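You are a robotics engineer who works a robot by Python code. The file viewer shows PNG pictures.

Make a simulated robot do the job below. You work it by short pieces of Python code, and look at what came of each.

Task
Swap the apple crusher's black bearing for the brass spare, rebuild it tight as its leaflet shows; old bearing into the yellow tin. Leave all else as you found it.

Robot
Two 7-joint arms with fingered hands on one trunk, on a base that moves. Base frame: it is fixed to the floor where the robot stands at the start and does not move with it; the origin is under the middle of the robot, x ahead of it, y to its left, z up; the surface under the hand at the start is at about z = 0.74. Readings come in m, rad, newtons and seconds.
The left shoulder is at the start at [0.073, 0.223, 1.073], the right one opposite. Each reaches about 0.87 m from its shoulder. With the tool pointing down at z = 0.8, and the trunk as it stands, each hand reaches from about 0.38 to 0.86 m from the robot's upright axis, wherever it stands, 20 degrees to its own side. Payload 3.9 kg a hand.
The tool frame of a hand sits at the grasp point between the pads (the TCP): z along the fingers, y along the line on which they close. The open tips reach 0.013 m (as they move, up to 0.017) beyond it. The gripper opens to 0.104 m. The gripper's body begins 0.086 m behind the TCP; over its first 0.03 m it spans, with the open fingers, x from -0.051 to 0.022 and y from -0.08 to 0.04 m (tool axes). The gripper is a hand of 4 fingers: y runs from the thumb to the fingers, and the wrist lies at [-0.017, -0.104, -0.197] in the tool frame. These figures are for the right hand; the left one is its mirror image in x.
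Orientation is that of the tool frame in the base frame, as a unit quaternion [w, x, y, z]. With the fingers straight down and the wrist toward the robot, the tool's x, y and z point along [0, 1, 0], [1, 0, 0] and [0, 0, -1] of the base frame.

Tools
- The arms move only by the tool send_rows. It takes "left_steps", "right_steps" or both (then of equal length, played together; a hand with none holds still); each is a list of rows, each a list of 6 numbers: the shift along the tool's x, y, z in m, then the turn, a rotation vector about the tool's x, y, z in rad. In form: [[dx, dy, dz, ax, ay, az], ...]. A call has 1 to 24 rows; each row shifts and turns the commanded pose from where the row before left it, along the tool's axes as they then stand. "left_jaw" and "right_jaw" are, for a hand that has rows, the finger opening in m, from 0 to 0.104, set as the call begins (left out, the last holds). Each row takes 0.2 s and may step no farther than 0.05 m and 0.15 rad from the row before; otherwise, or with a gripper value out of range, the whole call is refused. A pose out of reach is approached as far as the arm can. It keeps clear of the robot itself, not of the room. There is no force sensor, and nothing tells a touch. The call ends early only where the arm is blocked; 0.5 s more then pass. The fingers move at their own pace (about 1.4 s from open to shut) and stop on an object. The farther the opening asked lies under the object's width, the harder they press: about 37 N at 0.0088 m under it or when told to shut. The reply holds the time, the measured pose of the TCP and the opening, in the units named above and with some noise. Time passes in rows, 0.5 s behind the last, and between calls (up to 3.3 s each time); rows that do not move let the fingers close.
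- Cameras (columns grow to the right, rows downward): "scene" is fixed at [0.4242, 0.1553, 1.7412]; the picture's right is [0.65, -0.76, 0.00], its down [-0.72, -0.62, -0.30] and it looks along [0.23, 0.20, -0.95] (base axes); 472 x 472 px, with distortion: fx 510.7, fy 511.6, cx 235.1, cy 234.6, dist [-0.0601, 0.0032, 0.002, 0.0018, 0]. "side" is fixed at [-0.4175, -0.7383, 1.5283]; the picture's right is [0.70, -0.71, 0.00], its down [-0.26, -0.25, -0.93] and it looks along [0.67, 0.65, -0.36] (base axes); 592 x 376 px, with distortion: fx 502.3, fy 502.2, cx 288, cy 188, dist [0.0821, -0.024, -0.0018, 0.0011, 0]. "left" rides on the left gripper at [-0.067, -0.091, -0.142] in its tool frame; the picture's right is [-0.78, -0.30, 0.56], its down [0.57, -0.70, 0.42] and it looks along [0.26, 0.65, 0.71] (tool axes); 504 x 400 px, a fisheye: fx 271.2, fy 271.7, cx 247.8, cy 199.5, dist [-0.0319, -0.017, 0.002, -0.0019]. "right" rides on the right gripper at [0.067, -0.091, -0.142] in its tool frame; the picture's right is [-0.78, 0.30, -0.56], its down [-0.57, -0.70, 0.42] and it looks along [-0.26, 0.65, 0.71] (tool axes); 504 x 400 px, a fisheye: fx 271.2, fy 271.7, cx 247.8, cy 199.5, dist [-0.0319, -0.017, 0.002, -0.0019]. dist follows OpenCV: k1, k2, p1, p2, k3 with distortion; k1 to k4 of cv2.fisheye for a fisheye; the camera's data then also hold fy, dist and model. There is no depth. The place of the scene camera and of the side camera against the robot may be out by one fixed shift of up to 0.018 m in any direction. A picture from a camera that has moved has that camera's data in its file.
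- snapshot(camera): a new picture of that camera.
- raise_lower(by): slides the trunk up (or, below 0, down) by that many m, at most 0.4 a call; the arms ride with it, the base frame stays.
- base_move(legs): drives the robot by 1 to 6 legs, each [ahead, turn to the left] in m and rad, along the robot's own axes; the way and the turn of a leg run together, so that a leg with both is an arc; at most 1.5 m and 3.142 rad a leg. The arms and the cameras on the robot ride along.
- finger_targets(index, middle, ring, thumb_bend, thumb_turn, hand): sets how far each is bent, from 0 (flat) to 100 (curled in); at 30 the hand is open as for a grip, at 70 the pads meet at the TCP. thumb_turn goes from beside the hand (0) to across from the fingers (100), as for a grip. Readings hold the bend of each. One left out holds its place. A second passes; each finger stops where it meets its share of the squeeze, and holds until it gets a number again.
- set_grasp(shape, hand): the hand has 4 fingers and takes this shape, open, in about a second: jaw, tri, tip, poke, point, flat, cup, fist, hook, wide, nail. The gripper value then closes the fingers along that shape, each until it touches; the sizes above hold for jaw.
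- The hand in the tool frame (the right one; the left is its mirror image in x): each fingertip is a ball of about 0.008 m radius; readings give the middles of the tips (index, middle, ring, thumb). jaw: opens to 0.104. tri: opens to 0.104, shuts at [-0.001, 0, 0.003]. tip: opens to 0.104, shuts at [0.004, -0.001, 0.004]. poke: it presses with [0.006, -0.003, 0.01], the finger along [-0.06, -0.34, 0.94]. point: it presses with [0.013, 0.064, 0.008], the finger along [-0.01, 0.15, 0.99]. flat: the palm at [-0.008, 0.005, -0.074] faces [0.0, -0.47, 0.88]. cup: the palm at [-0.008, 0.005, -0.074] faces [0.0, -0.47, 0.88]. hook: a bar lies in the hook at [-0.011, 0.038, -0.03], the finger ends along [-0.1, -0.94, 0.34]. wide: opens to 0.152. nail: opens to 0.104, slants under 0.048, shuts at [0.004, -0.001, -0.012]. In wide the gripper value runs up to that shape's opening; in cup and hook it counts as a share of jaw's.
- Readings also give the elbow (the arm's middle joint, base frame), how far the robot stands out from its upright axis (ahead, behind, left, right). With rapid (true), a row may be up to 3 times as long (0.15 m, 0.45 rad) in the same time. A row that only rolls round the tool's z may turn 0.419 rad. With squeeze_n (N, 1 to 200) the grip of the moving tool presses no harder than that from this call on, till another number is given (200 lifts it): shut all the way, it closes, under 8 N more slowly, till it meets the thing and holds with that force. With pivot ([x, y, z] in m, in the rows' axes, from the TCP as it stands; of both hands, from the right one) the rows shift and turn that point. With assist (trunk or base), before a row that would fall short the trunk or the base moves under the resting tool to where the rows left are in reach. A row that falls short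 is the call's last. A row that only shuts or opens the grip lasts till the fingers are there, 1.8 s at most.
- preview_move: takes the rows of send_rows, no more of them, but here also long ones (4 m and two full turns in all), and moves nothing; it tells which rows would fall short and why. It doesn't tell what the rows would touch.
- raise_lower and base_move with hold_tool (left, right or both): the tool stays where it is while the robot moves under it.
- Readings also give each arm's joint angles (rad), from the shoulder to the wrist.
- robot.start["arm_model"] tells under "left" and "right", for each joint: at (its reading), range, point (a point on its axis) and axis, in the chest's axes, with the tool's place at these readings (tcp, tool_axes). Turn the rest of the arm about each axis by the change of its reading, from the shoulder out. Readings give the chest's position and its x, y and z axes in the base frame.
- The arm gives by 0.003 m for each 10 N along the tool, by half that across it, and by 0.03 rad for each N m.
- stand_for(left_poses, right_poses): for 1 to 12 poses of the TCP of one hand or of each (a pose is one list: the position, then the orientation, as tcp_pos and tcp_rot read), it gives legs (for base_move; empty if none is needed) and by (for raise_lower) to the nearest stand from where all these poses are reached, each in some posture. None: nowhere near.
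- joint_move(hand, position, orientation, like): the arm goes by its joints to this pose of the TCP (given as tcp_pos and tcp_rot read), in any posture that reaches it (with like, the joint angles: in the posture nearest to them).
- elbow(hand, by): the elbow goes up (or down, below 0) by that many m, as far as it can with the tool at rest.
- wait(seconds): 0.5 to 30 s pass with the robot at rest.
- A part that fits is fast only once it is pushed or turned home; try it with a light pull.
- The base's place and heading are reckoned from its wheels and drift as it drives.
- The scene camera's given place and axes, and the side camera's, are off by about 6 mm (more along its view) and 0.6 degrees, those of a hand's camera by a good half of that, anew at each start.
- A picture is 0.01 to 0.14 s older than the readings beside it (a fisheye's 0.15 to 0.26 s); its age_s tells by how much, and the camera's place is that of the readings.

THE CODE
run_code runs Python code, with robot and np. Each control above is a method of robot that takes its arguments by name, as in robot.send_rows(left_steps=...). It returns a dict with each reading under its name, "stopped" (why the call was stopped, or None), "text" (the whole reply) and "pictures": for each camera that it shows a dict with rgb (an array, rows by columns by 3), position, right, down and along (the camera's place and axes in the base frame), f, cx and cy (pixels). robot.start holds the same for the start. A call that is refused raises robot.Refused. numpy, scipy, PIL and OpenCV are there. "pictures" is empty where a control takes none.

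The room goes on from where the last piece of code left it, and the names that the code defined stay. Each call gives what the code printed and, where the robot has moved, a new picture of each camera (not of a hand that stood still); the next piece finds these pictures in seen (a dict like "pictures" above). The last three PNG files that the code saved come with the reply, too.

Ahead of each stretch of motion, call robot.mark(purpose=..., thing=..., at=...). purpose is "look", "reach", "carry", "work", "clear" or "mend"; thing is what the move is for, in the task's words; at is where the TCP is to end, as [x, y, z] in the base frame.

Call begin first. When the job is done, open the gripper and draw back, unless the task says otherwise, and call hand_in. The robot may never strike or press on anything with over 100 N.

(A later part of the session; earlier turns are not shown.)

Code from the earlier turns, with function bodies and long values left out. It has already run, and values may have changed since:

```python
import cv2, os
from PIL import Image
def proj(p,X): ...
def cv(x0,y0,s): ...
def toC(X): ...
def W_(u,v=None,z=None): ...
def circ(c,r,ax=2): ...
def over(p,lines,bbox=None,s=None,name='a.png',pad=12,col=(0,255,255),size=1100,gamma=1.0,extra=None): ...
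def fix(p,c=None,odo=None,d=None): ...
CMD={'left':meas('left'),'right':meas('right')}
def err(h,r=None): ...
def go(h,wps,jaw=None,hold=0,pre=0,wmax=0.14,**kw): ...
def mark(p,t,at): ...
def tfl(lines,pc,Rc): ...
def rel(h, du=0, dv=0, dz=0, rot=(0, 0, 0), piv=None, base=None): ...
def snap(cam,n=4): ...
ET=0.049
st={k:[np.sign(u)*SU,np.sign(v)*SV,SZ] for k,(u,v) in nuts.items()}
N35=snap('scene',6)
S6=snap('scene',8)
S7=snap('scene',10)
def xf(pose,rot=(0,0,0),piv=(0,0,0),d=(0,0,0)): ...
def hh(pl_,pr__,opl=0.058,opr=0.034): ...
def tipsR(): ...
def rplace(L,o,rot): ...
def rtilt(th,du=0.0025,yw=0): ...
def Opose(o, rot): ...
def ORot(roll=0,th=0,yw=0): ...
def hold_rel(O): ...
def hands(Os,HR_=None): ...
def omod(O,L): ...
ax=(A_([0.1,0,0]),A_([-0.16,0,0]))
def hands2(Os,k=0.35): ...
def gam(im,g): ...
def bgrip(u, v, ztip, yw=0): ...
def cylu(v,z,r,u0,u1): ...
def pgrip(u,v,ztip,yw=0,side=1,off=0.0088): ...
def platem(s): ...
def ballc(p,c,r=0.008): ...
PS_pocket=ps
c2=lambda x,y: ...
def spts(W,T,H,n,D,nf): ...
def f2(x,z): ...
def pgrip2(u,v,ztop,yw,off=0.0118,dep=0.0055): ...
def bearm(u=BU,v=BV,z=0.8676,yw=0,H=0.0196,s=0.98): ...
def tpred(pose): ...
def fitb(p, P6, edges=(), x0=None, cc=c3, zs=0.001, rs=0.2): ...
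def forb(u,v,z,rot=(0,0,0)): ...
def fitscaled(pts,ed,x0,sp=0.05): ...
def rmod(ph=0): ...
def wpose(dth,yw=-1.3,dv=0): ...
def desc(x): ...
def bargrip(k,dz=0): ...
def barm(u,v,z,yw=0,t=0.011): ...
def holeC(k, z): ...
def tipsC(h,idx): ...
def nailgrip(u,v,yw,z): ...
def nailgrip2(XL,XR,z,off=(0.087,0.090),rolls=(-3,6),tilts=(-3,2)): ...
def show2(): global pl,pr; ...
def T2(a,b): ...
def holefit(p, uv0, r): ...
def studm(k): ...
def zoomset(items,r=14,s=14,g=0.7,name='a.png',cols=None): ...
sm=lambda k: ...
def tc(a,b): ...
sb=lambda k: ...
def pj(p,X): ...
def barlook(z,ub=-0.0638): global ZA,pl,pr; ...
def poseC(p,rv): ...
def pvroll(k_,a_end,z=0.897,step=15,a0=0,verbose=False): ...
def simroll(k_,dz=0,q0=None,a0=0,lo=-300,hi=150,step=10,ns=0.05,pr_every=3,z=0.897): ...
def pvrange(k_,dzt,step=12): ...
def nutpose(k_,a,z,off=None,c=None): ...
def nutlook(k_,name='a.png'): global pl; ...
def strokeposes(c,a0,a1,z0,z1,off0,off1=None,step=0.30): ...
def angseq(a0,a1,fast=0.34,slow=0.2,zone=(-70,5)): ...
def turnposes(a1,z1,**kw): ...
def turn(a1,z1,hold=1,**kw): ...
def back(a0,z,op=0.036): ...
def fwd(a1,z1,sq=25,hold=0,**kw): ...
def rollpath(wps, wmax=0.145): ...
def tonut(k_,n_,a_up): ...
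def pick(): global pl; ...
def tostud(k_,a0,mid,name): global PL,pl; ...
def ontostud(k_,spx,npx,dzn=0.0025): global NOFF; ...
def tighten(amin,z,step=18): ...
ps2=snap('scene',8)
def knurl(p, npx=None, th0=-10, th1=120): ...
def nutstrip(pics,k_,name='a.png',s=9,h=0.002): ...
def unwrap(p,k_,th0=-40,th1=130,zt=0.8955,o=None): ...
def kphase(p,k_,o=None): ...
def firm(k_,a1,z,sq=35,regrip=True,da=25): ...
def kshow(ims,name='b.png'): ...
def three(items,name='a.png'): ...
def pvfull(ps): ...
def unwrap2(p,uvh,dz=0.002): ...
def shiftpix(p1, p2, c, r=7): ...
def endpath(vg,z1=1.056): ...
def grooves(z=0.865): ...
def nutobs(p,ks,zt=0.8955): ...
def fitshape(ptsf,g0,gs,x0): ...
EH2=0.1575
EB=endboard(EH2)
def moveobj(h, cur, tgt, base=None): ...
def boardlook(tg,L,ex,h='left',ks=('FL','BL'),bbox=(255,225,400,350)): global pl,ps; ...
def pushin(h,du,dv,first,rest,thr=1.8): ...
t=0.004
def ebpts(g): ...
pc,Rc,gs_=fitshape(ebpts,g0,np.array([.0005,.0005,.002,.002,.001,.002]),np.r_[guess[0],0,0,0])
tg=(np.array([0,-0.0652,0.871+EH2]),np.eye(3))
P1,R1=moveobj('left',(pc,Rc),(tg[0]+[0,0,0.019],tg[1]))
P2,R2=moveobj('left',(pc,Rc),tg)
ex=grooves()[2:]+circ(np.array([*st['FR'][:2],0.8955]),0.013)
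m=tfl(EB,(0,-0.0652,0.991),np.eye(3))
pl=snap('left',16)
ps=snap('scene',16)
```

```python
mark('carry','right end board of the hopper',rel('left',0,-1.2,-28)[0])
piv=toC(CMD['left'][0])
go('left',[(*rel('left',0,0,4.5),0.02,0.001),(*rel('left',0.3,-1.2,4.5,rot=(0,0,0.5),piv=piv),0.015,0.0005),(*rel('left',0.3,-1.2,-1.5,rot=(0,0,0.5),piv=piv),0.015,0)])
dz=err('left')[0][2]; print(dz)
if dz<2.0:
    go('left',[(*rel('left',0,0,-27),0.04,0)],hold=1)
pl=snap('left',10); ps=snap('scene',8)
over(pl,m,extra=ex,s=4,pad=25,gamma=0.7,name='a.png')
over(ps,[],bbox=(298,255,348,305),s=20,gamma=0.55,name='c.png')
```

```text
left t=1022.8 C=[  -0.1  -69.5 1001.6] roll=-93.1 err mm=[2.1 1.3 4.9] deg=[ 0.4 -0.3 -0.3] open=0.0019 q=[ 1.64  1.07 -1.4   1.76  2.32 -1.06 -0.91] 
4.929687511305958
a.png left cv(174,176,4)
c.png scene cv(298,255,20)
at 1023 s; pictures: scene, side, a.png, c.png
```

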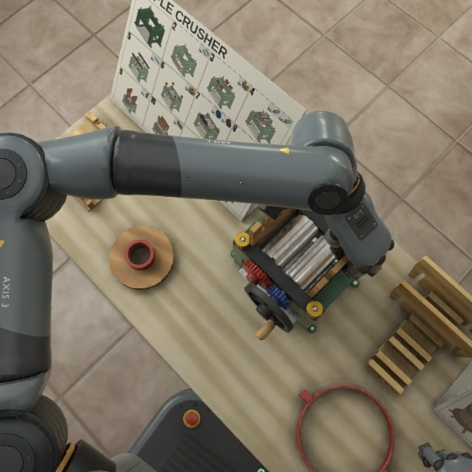

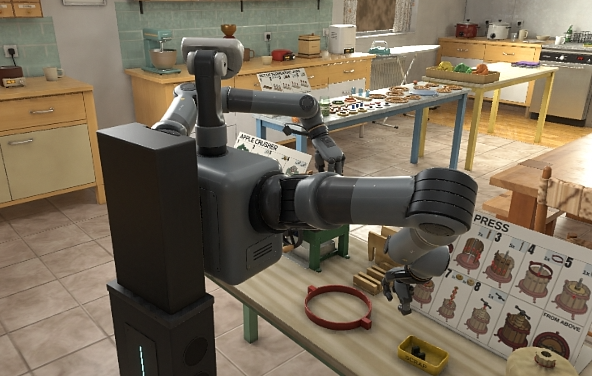

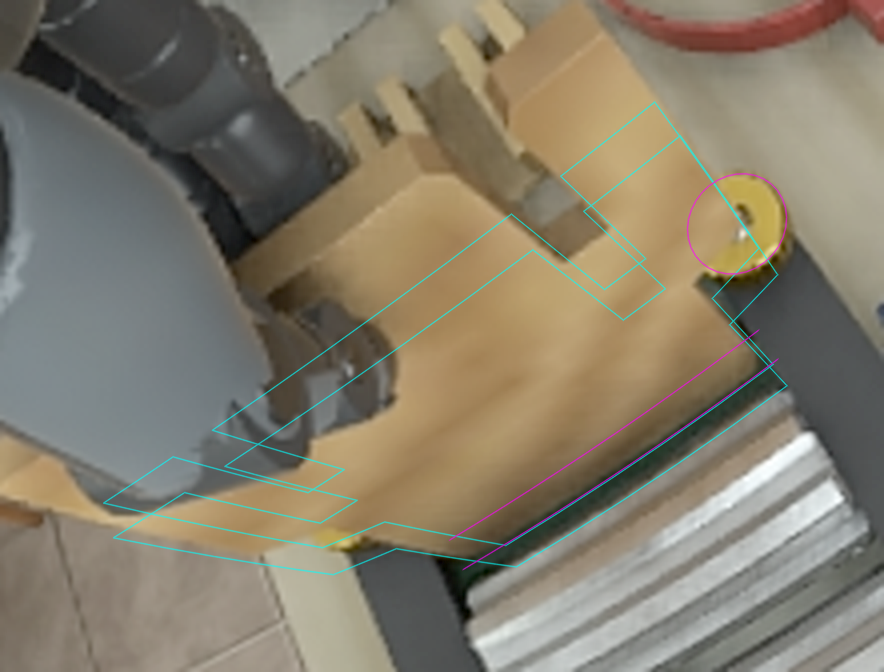

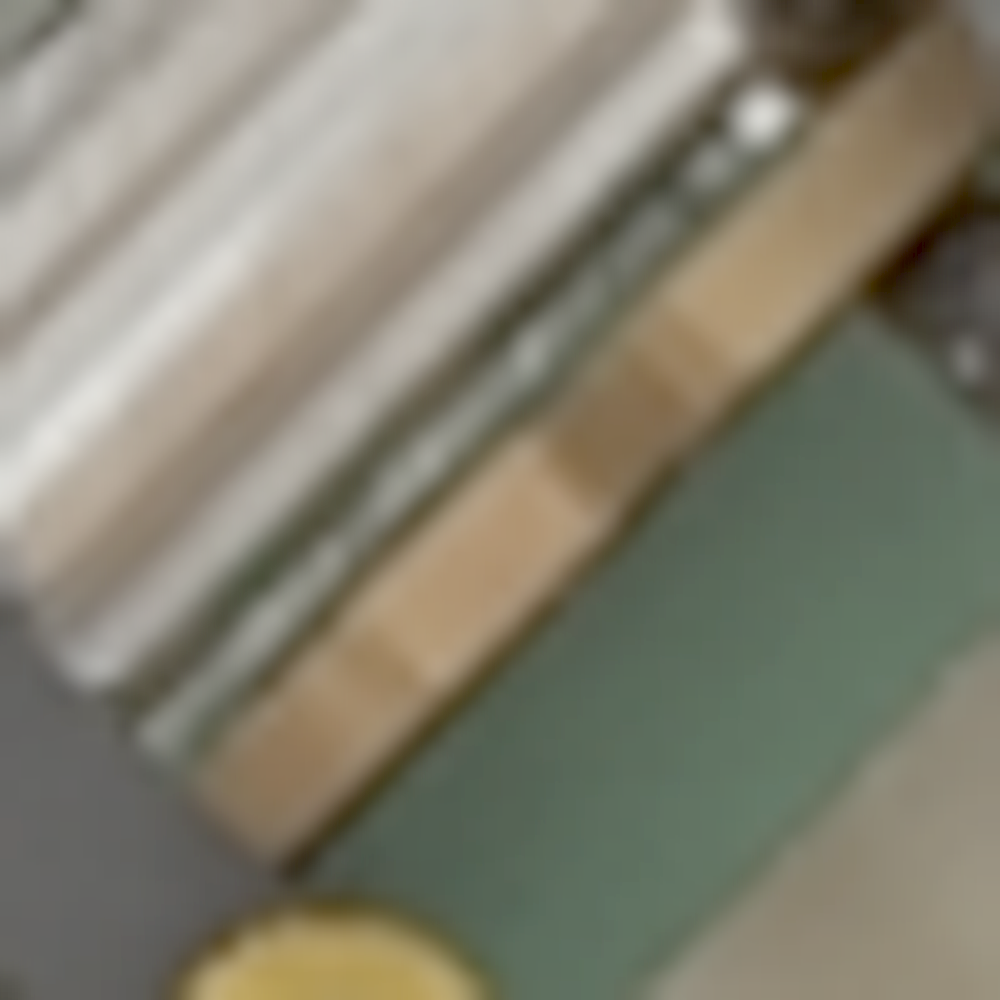

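```python
pl=snap('left',16); ps=snap('scene',16)
over(pl,[],bbox=(275,250,380,335),s=11,gamma=0.5,name='a.png')
over(pl,[],bbox=(260,165,380,285),s=9,gamma=0.9,name='b.png')
over(pl,[],bbox=(160,250,310,330),s=8,gamma=0.9,name='c.png')
```

```text
a.png left cv(275,250,11)
b.png left cv(260,165,9)
c.png left cv(160,250,8)
at 1023 s; pictures: a.png, b.png, c.png
```

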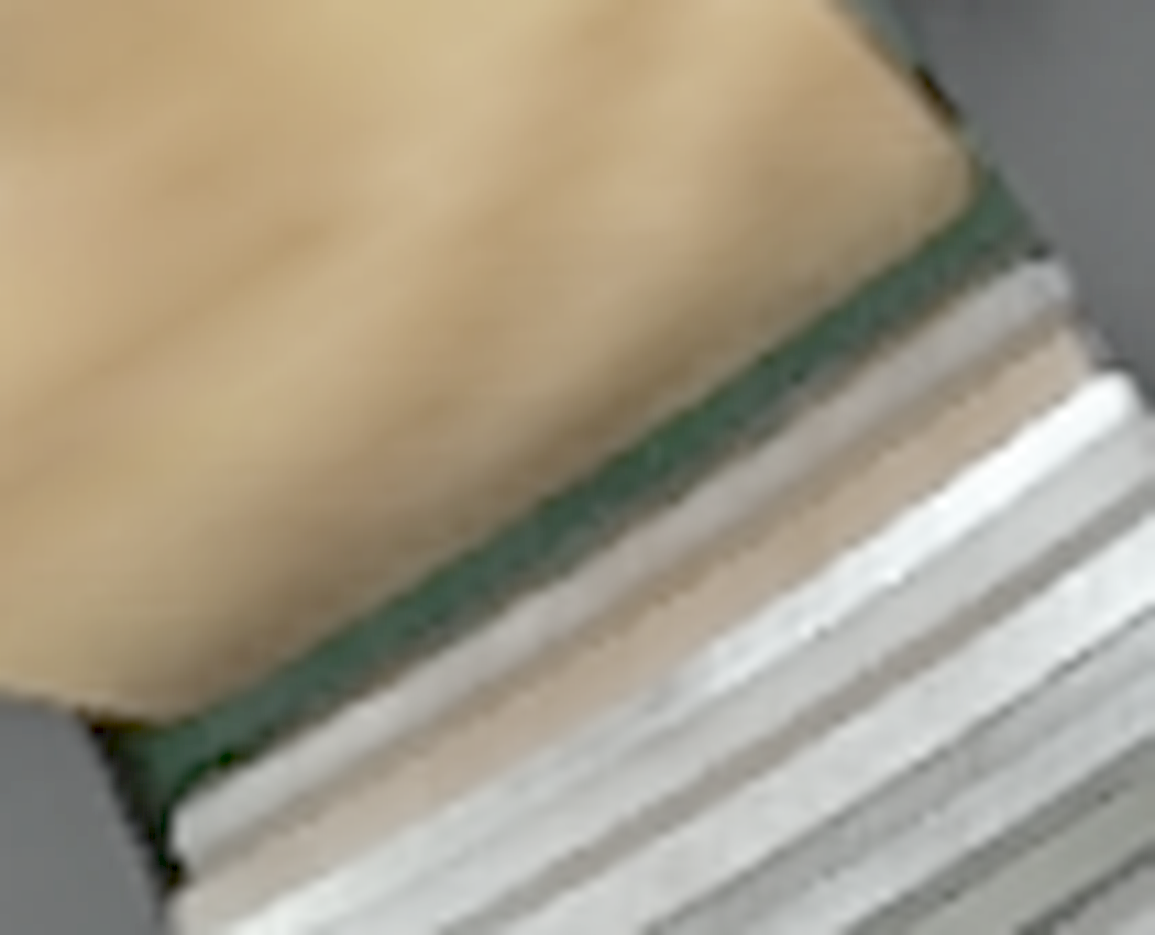

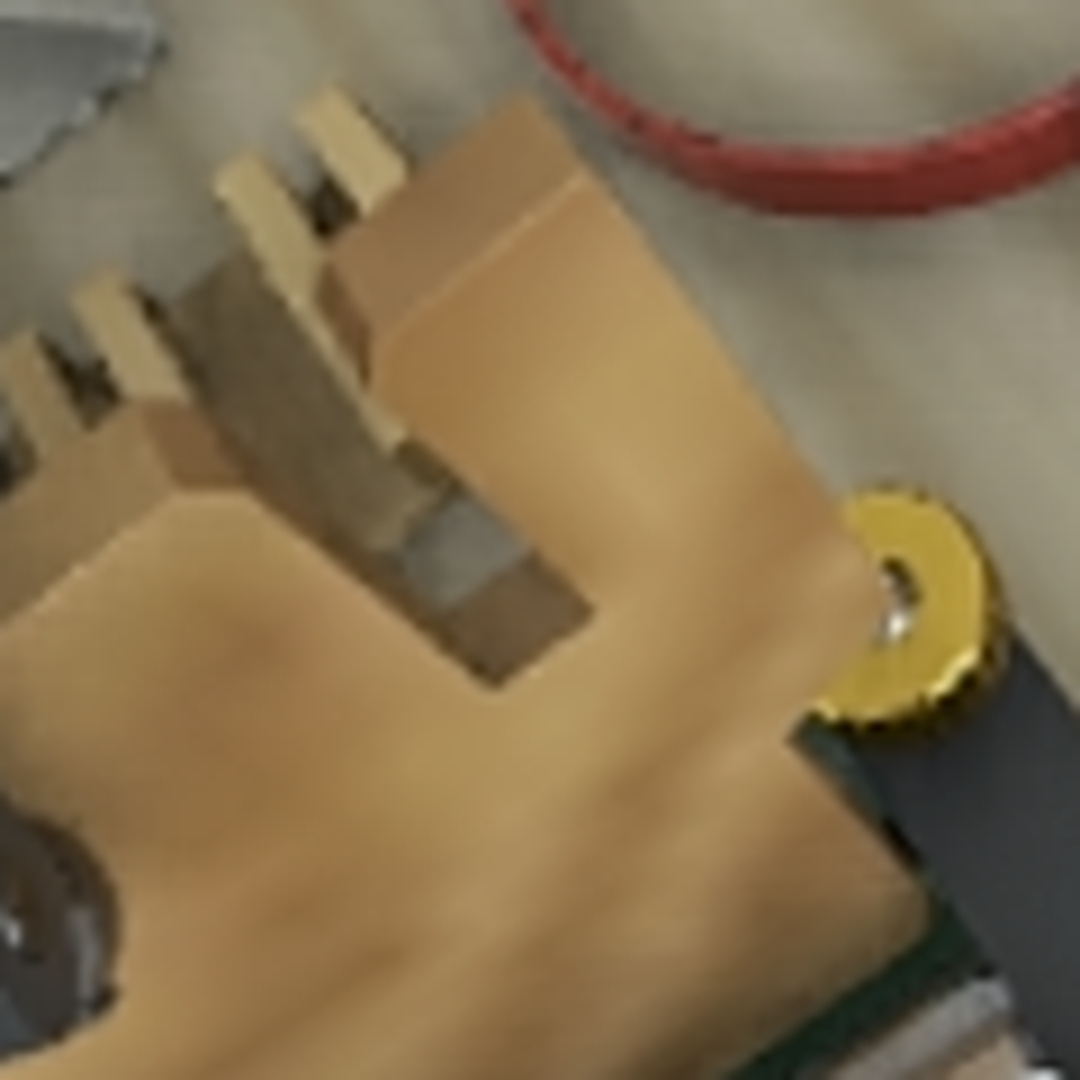

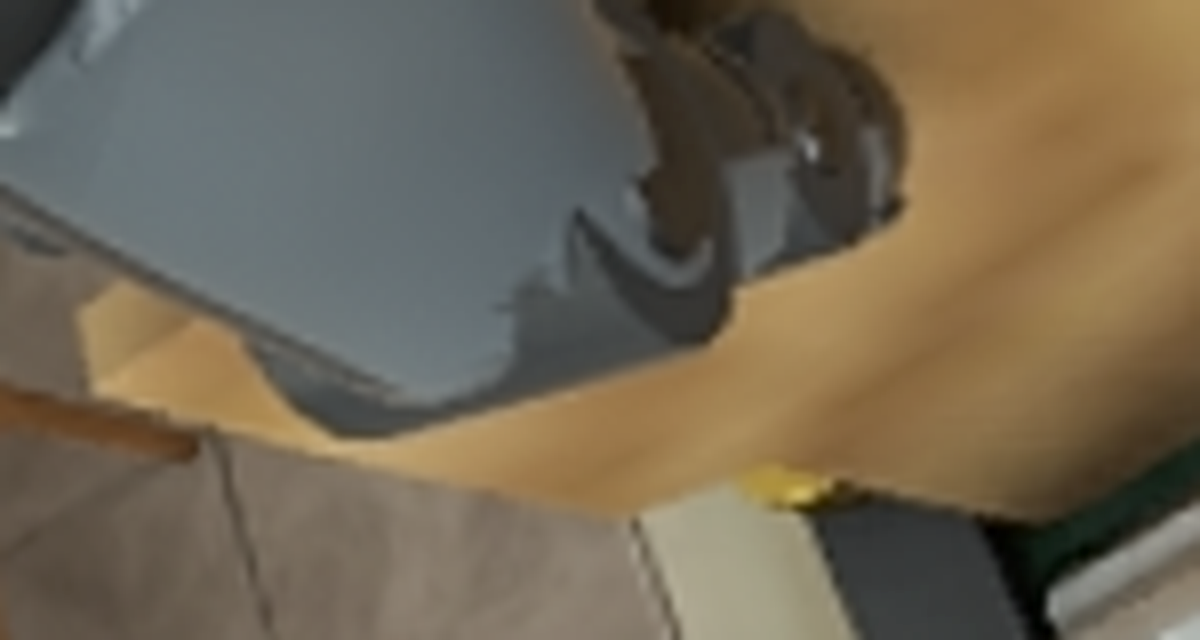

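```python
L=[]
for k,v_ in list(globals().items()):
    if isinstance(v_,dict) and 'rgb' in v_: L.append((v_.get('t',-1),k,v_.get('cam')))
for x in sorted(L,key=lambda x:(x[0] or 0)): print(x,end=' ')
```

```text
(-1, 'sn', 'scene') (-1, 'R_', 'right') (-1, 'SD', 'side') (-1, 'q', 'left') (-1, 'L1', 'left') (-1, 'R3', 'right') (-1, 'L3', 'left') (-1, 'R4', 'right') (-1, 'N4', 'scene') (-1, 'R5', 'right') (-1, 'R6', 'right') (-1, 'L6', 'left') (-1, 'R7', 'right') (-1, 'N7', 'scene') (-1, 'R8', 'right') (-1, 'N8', 'scene') (-1, 'R9', 'right') (-1, 'p1', 'left') (-1, 'pl', 'left') (-1, 'pr', 'right') (-1, 'L10', 'left') (-1, 'R10', 'right') (-1, 'N10', 'scene') (-1, 'L11', 'left') (-1, 'N11', 'scene') (-1, 'L12', 'left') (-1, 'R12', 'right') (-1, 'N12', 'scene') (-1, 'p0', 'left') (-1, 'R13', 'right') (-1, 'L13', 'left') (-1, 'L14', 'left') (-1, 'L15', 'left') (-1, 'R15', 'right') (-1, 'R16', 'right') (-1, 'N16', 'scene') (-1, 'ps', 'scene') (-1, 'L17', 'left') (-1, 'N17', 'scene') (-1, 'L18', 'left') (-1, 'L19', 'left') (-1, 'L20', 'left') (-1, 'L21', 'left') (-1, 'L22', 'left') (-1, 'L23', 'left') (-1, 'L24', 'left') (-1, 'L25', 'left') (-1, 'L26', 'left') (-1, 'L27', 'left') (-1, 'L28', 'left') (-1, 'L29', 'left') (-1, 'L30', 'left') (-1, 'L31', 'left') (-1, 'L32', 'left') (-1, 'L33', 'left') (-1, 'L34', 'left') (-1, 'L35', 'left') (-1, 'N35', 'scene') (-1, 'L36', 'left') (-1, 'La', 'left') (-1, 'Lb', 'left') (-1, 'Lc', 'left') (-1, 'Lb4', 'left') (-1, 'p2', 'left') (-1, 'S5', 'scene') (-1, 'Lb0', 'left') (-1, 'p3', 'left') (-1, 'p4', 'left') (-1, 'R11', 'right') (-1, 'SD2', 'side') (-1, 'pa', 'left') (-1, 'pb', 'left') (-1, 'S6', 'scene') (-1, 'S7', 'scene') (-1, 'SD3', 'side') (-1, 'pr_', 'right') (-1, 'Lr0', 'left') (-1, 'Rr0', 'right') (-1, 'Ra', 'right') (-1, 'Rb',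 'right') (-1, 'Rc_', 'right') (-1, 'Ld', 'left') (-1, 'Rd', 'right') (-1, 'Le', 'left') (-1, 'Re', 'right') (-1, 'SD4', 'side') (-1, 'Lf', 'left') (-1, 'Rf', 'right') (-1, 'Lg', 'left') (-1, 'Rg_', 'right') (-1, 'pd', 'side') (-1, 'PL_park', 'left') (-1, 'PR_park', 'right') (-1, 'PB_pre', 'right') (-1, 'PB_g', 'right') (-1, 'PD_before', 'side') (-1, 'PT1', 'right') (-1, 'PS_pocket', 'scene') (-1, 'PL_pocket', 'left') (-1, 'PT2', 'right') (-1, 'q1', 'right') (-1, 'q2', 'right') (-1, 'sd', 'side') (-1, 'PT3', 'right') (-1, 'PT4', 'right') (-1, 'PT5', 'right') (-1, 'PT6', 'right') (-1, 'PT7', 'right') (-1, 'PT8', 'right') (-1, 'PT9', 'right') (-1, 'PL9', 'left') (-1, 'PT10', 'right') (-1, 'PL10', 'left') (-1, 'PT11', 'right') (-1, 'PL11', 'left') (-1, 'PT12', 'right') (-1, 'PL12', 'left') (-1, 'fl', 'left') (-1, 'fr', 'right') (-1, 'pl0', 'left') (-1, 'pr0', 'right') (-1, 'ps2', 'scene') (-1, 'k0', 'left') (-1, 'k1', 'left') (-1, 'kBL', 'left') (-1, 'p_', 'left') (-1, 'kB0', 'left') (-1, 'h0', 'left')
at 1023 s; pictures: none, as the robot has not moved
```

```python
import matplotlib
matplotlib.use('Agg')
import matplotlib.pyplot as plt
def prof(p,z,u0,u1,vs):
    q=fix(p); us=np.linspace(u0,u1,25); out=[]
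    im=p['rgb'].astype(np.float32)
    for v_ in vs:
        uv=proj(q,W_(np.c_[us,us*0+v_,us*0+z])).astype(np.float32)
        out.append(cv2.remap(im,uv[None,:,0],uv[None,:,1],cv2.INTER_CUBIC)[0].mean(0))
    return np.array(out)
vs=np.linspace(-0.080,-0.048,129)
fig,ax=plt.subplots(2,1,figsize=(11,10))
for n,pp in [('now',ps),('N35',N35),('S6',S6),('S7',S7),('PS_pocket',PS_pocket),('ps2',ps2)]:
    pr_1=prof(pp,0.865,-0.04,0.0,vs); ax[0].plot(vs*1000,pr_1[:,1],label=n); ax[1].plot(vs*1000,pr_1[:,0]-pr_1[:,1],label=n)
for a in ax: a.grid(); a.legend(); a.set_xticks(range(-80,-47,2))
plt.savefig('a.png',dpi=90); plt.close()
over(PS_pocket,grooves()[2:],bbox=(298,240,368,310),s=14,gamma=0.55,name='b.png')
over(ps2,grooves()[2:],bbox=(298,240,368,310),s=14,gamma=0.55,name='c.png')
```

```text
Traceback (most recent call last):
  File "code354", line 1, in <module>
    import matplotlib
ModuleNotFoundError: No module named 'matplotlib'
at 1023 s; pictures: none, as the robot has not moved
```

```python
def prof(p,z,u0,u1,vs):
    q=fix(p); us=np.linspace(u0,u1,25); out=[]
    im=p['rgb'].astype(np.float32)
    for v_ in vs:
        uv=proj(q,W_(np.c_[us,us*0+v_,us*0+z])).astype(np.float32)
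        out.append(cv2.remap(im,uv[None,:,0].copy(),uv[None,:,1].copy(),cv2.INTER_CUBIC)[0].mean(0))
    return np.array(out)
def strips(items,vs,name='a.png',g=0.55):
    rows=[]
    for n,pr_1 in items:
        im=np.repeat(np.repeat((255*(np.clip(pr_1,0,255)/255)**g).astype(np.uint8)[None],110,0),8,1).copy()
        ys=(105-100*(np.clip(pr_1[:,1],0,255)/255)**g).astype(np.int32)
        cv2.polylines(im,[np.c_[np.arange(len(vs))*8+4,ys].astype(np.int32)],False,(255,0,0),1)
        cv2.putText(im,n,(3,14),0,0.5,(255,255,0),1); rows.append(im)
        sc=np.full((18,im.shape[1],3),255,np.uint8)
        for i,v_ in enumerate(vs):
            if abs(v_*500-round(v_*500))<1e-6: cv2.line(sc,(i*8+4,0),(i*8+4,17),(0,0,0)); cv2.putText(sc,'%d'%round(v_*1000),(i*8+6,14),0,0.4,(0,0,0),1)
        rows.append(sc)
    Image.fromarray(np.vstack(rows)).save(name)
vs=np.linspace(-0.080,-0.048,129)
strips([(n,prof(pp,0.865,-0.04,0.0,vs)) for n,pp in [('now',ps),('N35',N35),('S6',S6),('S7',S7),('PS_pocket',PS_pocket),('ps2',ps2)]]+[('left now',prof(pl,0.865,-0.04,0.0,vs)),('left now far',prof(pl,0.865,0.0,0.04,vs))],vs)
over(PS_pocket,grooves()[2:],bbox=(298,240,368,310),s=14,gamma=0.55,name='b.png')
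over(ps2,grooves()[2:],bbox=(298,240,368,310),s=14,gamma=0.55,name='c.png')
```

```text
b.png scene cv(298,240,14)
c.png scene cv(298,240,14)
at 1023 s; pictures: a.png, b.png, c.png
```

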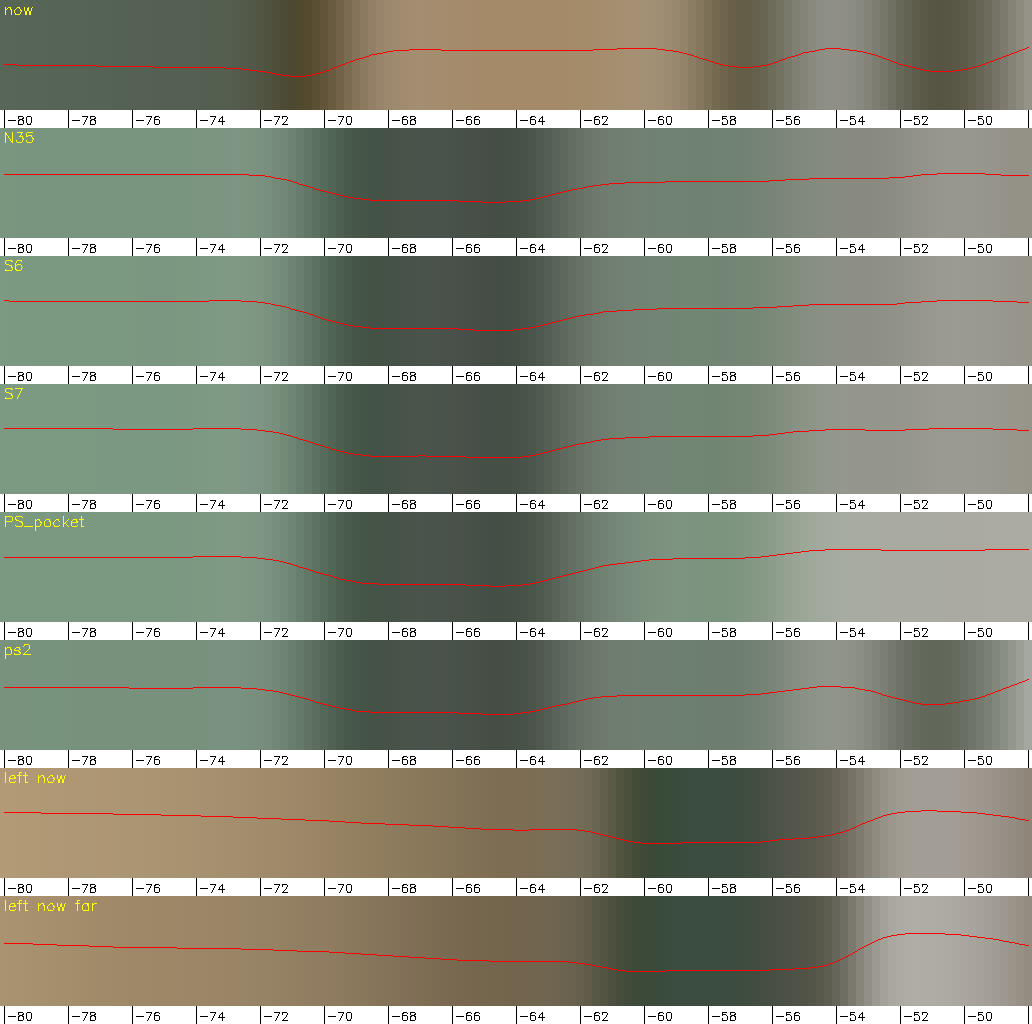

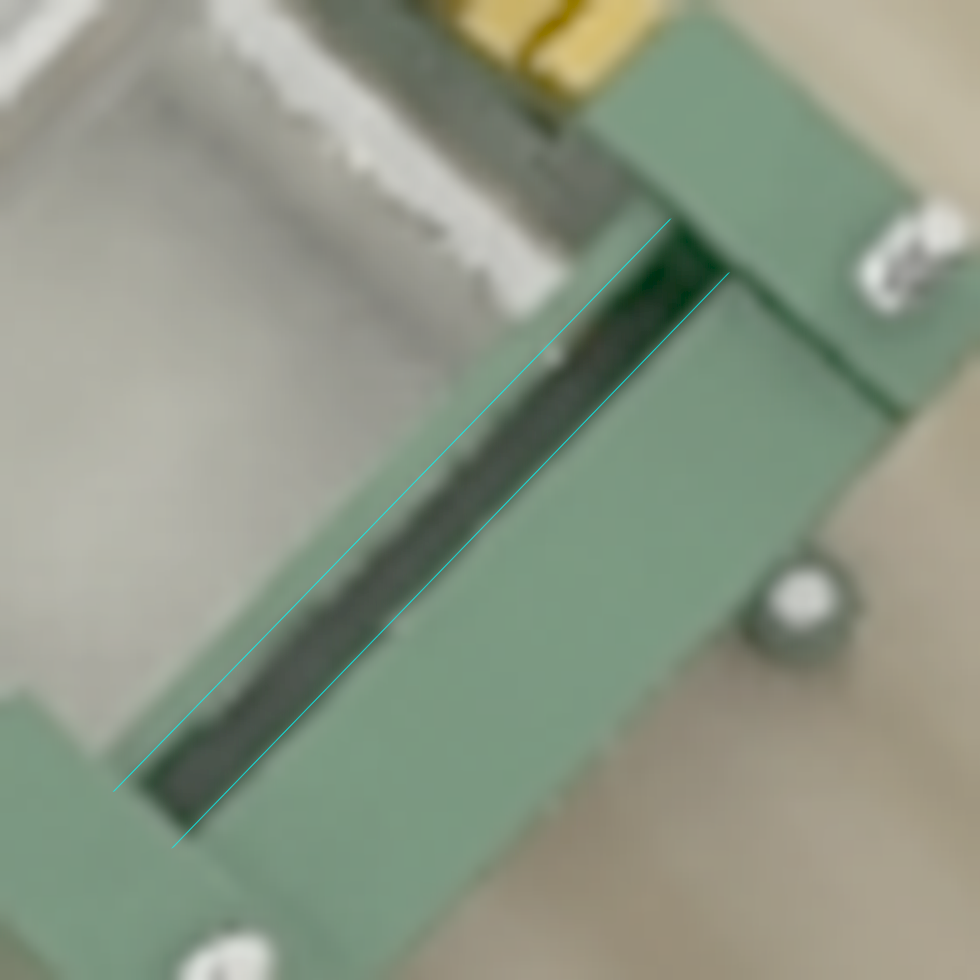

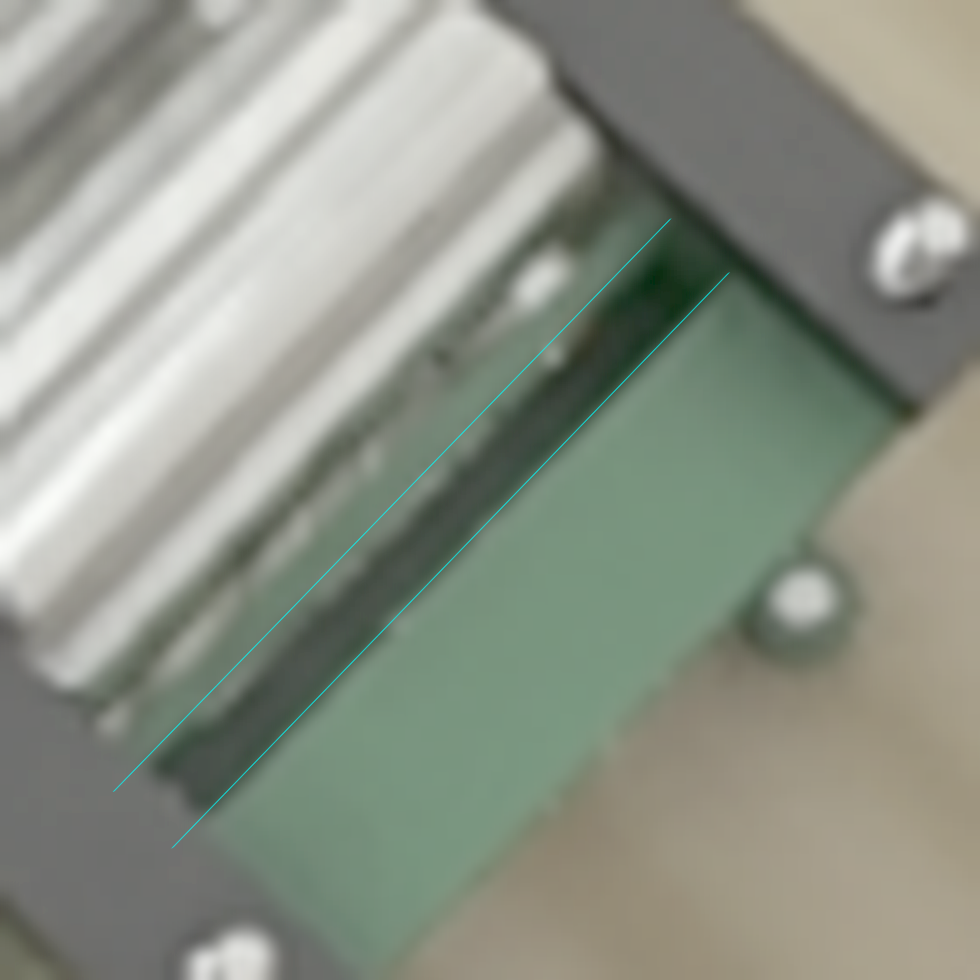

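```python
def prof_u(p,z,v0,v1,us):
    q=fix(p); vv=np.linspace(v0,v1,15); out=[]; im=p['rgb'].astype(np.float32)
    for u_ in us:
        uv=proj(q,W_(np.c_[vv*0+u_,vv,vv*0+z])).astype(np.float32)
        out.append(cv2.remap(im,uv[None,:,0].copy(),uv[None,:,1].copy(),cv2.INTER_CUBIC)[0].mean(0))
    return np.array(out)
un=np.linspace(-0.062,-0.030,129); uf=np.linspace(0.030,0.062,129)
strips([('scene empty groove near z865',prof_u(PS_pocket,0.865,-0.068,-0.064,un)),('scene rib near',prof_u(PS_pocket,0.865,-0.053,-0.048,un)),('left bar near z881',prof_u(pl,0.881,-0.045,-0.02,un)),('left tab near z865',prof_u(pl,0.865,-0.0635,-0.0625,un))],un,'a.png')
strips([('scene empty groove far z865',prof_u(PS_pocket,0.865,-0.068,-0.064,uf)),('scene deck far',prof_u(PS_pocket,0.865,-0.095,-0.075,uf)),('left bar far z881',prof_u(pl,0.881,-0.045,-0.02,uf)),('left rib far z865',prof_u(pl,0.865,-0.060,-0.057,uf))],uf,'b.png')
A=cv(260,165,9);B=cv(160,250,8);Cs=cv(298,255,20)
def ebpts(g):
    ew,et,zs,zt_,H_,sd=g
    return [(pl,A(525,90),(-ew,-t,0)),(pl,A(590,168),(-ew,t,0)),(pl,A(884,585),(-ew,t,-zs)),(pl,A(783,737),(-et,t,-zt_)),(pl,A(935,912),(-et,t,-H_)),
            (pl,A(494,690),(-0.0343,t,-sd)),(pl,A(597,608),(-0.0447,t,-sd)),
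            (pl,B(77,318),(ew,-t,0)),(pl,B(94,394),(ew,t,0)),(pl,B(625,520),(ew,t,-zs)),(pl,B(1045,524),(et,t,-H_)),
            (ps,Cs(335,615),(-ew,t,0)),(ps,Cs(415,690),(-ew,-t,0))]
pc,Rc,gs_=fitshape(ebpts,gs_,np.array([.0003,.0003,.001,.001,.0005,.001]),np.r_[0,-0.066,1.02,0,0,0])
print('foot corners',pc+Rc@[-ET,t,-gs_[4]],pc+Rc@[ET,t,-gs_[4]])
```

```text
pos [  -1.   -68.3 1021.6] rot [ 0.6 -0.6  0.4] shape [ 64.1  48.8  76.6  87.  156.8  45.6] 
sd [0.2 0.3 0.4] [0.1 0.1 0.1] 
res [ 0.2 -0.3  0.  -0.4  0.4  1.  -0.  -0.2  0.1 -0.4 -0.2 -0.   0.1  0.2  0.3  0.2  0.2  0.2 -0.8 -0.3  0.  -0.1  0.7 -0.1  0.7 -0. ]
foot corners [-0.0483 -0.063   0.8644] [ 0.0497 -0.0623  0.8654]
at 1023 s; pictures: a.png, b.png
```

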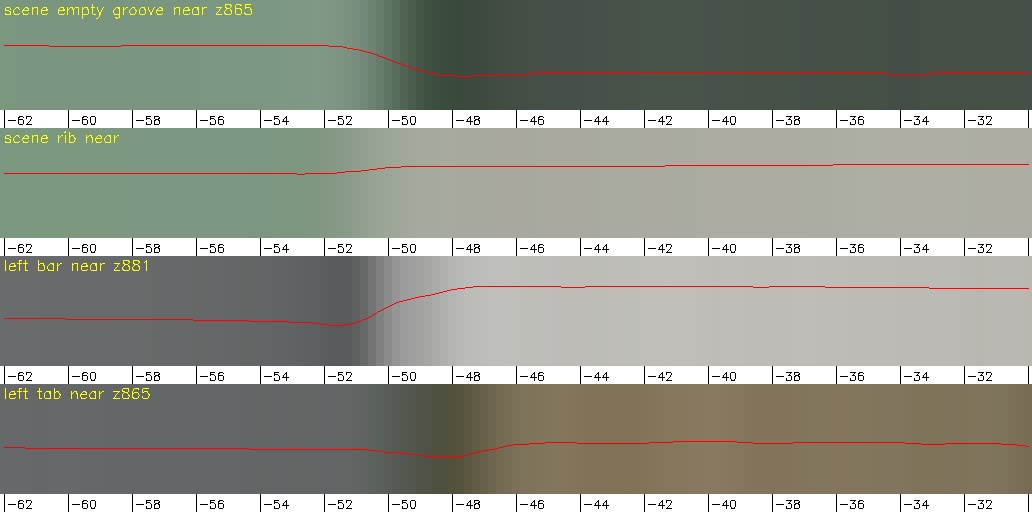

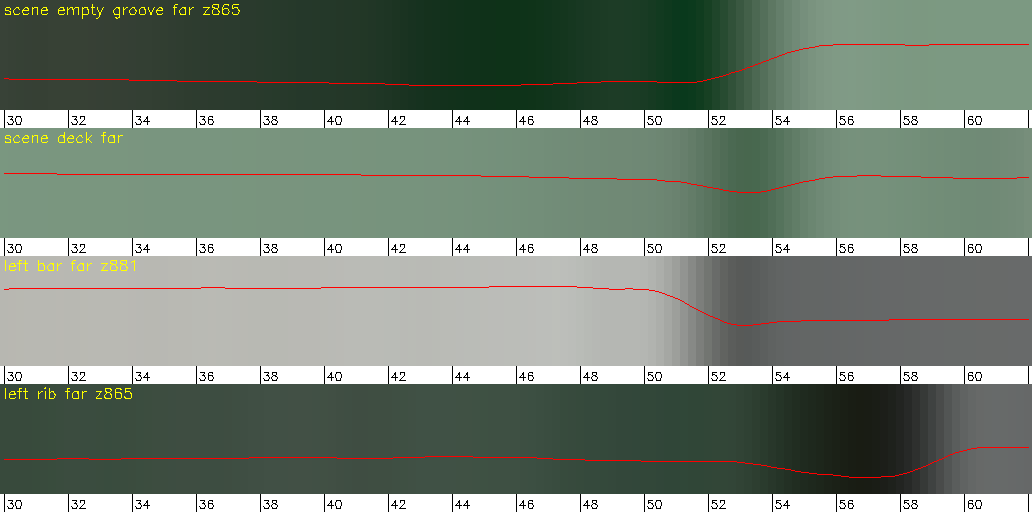

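```python
PLc,PSc=pl,ps
mark('mend','right end board of the hopper',rel('left',0,0,11)[0])
go('left',[(*rel('left',0,0,11),0.03,0)],hold=2)
pl=snap('left',24); ps=snap('scene',24)
vs=np.linspace(-0.080,-0.048,129)
it=[]
for a,b in [(-0.044,-0.025),(-0.01,0.01),(0.025,0.044)]:
    it+=[('contact u%d'%(a*1000),prof(PLc,0.865,a,b,vs)*2),('hover u%d'%(a*1000),prof(pl,0.865,a,b,vs)*2)]
strips(it,vs,'a.png')
over(pl,[],bbox=(275,250,380,335),s=11,gamma=0.5,name='b.png')
strips([('contact',prof(PSc,0.865,-0.04,-0.02,vs)),('hover',prof(ps,0.865,-0.04,-0.02,vs)),('empty',prof(ps2,0.865,-0.04,-0.02,vs)),('contact',prof(PSc,0.865,-0.005,0.015,vs)),('hover',prof(ps,0.865,-0.005,0.015,vs)),('empty',prof(ps2,0.865,-0.005,0.015,vs))],vs,'c.png')
```

```text
left t=1023.7 C=[  -0.9  -67.7 1007. ] roll=-93.1 err mm=[ 1.3  3.1 -0.7] deg=[ 0.4 -0.1 -0.3] open=0.0016 q=[ 1.64  1.07 -1.38  1.76  2.32 -1.07 -0.91] 
b.png left cv(275,250,11)
at 1024 s; pictures: scene, left, side, a.png, b.png, c.png
```

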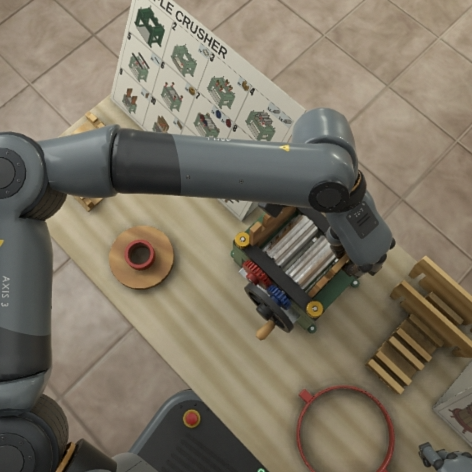

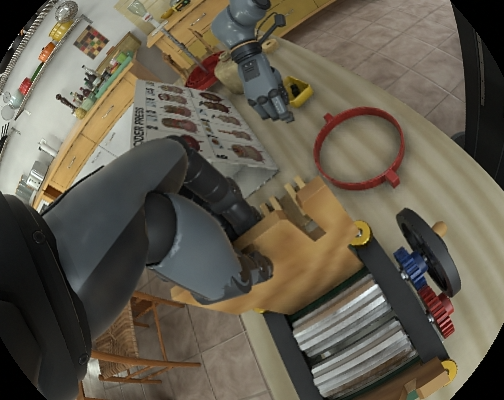

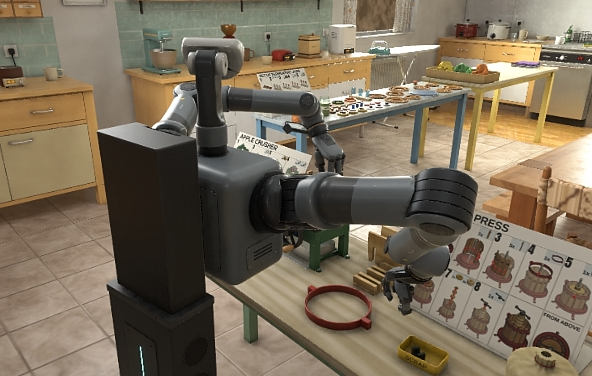

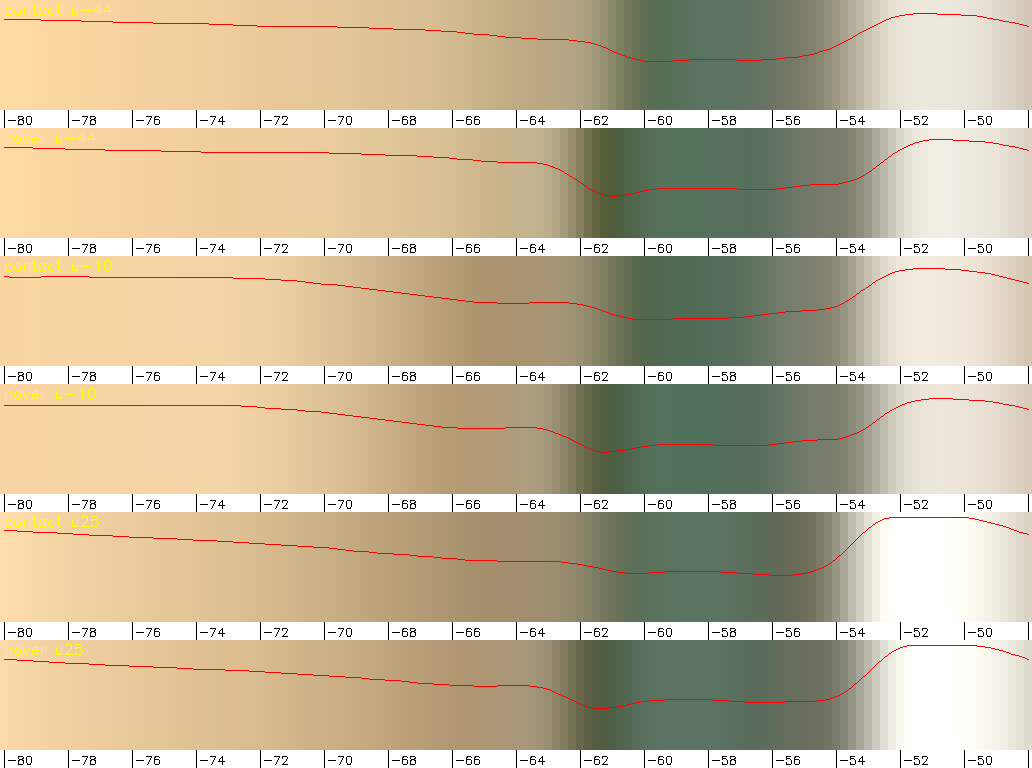

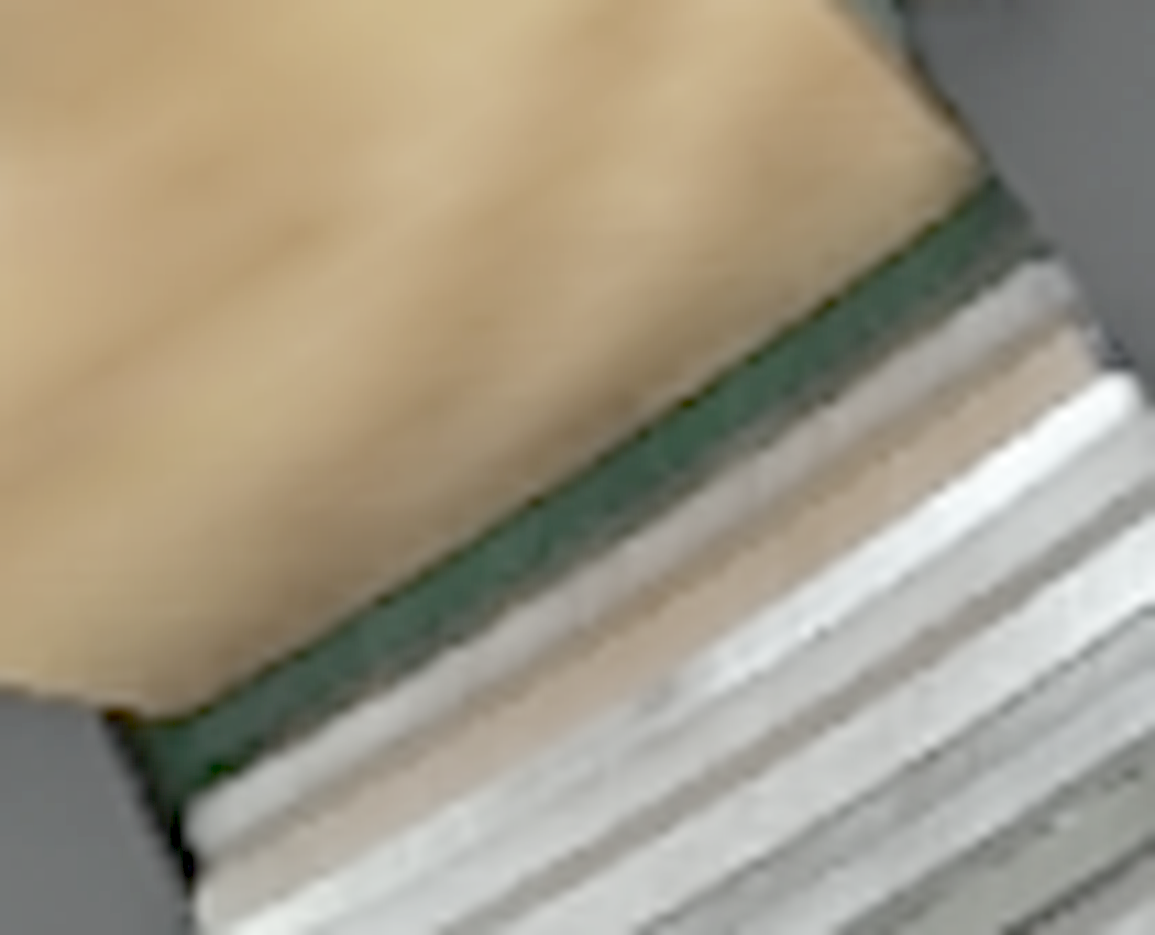

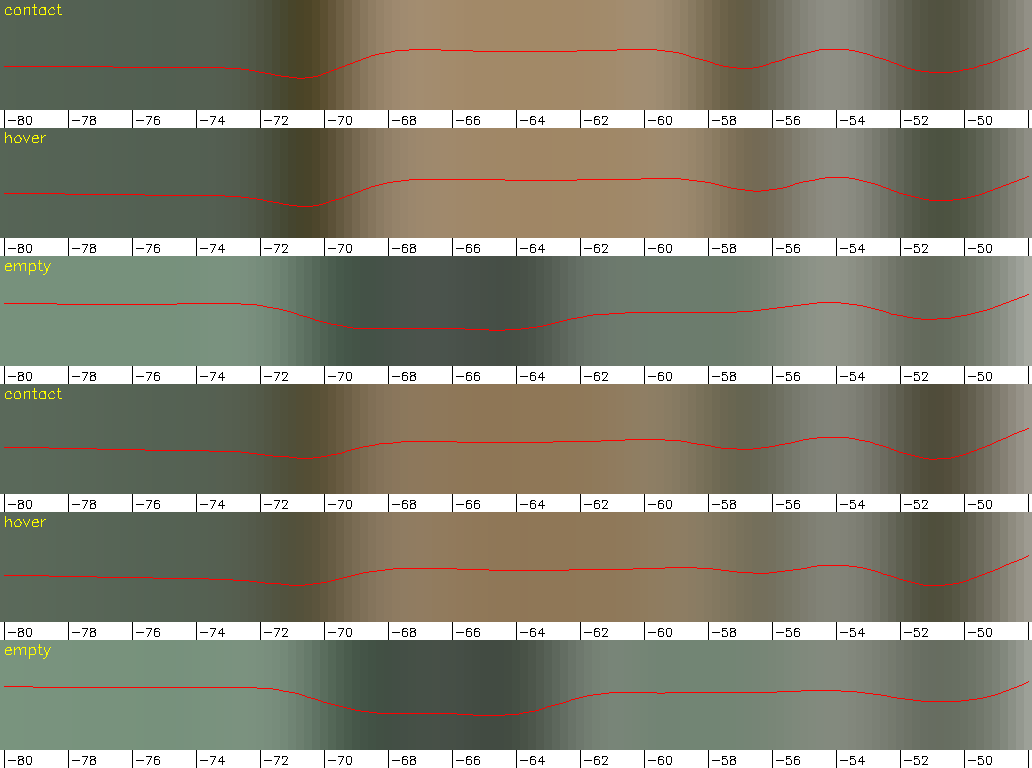

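```python
mark('carry','right end board of the hopper',rel('left',0,-1.2,-37)[0])
z0=err('left')[0][2]
go('left',[(*rel('left',0,-1.2,-2),0.015,0.0005),(*rel('left',0,-1.3,-10),0.015,0)])
dz=err('left')[0][2]-z0; print(dz)
if dz<2.2:
    go('left',[(*rel('left',0,0,-27),0.04,0)],hold=1)
pl=snap('left',16); ps=snap('scene',16)
over(pl,m,extra=ex,s=4,pad=25,gamma=0.7,name='a.png')
strips([('u%d'%(a*1000),prof(pl,0.865,a,b,vs)*2) for a,b in [(-0.044,-0.025),(-0.01,0.01),(0.025,0.044)]]+[('scene',prof(ps,0.865,-0.04,-0.02,vs)),('scene',prof(ps,0.865,-0.005,0.015,vs))],vs,'b.png')
```

```text
left t=1024.8 C=[  1.5 -69.3 994.9] roll=-93.1 err mm=[ 3.7  2.8 -2.8] deg=[ 0.4  0.  -0.3] open=0.0016 q=[ 1.62  1.06 -1.39  1.76  2.31 -1.06 -0.91] 
-2.0999999999998797
left t=1025.9 C=[  0.6 -68.3 971.5] roll=-93.1 err mm=[2.8 3.8 0.8] deg=[ 0.4 -0.2 -0.3] open=0.0016 q=[ 1.6   1.05 -1.42  1.77  2.29 -1.01 -0.93] 
a.png left cv(145,151,4)
at 1026 s; pictures: scene, left, side, a.png, b.png
```

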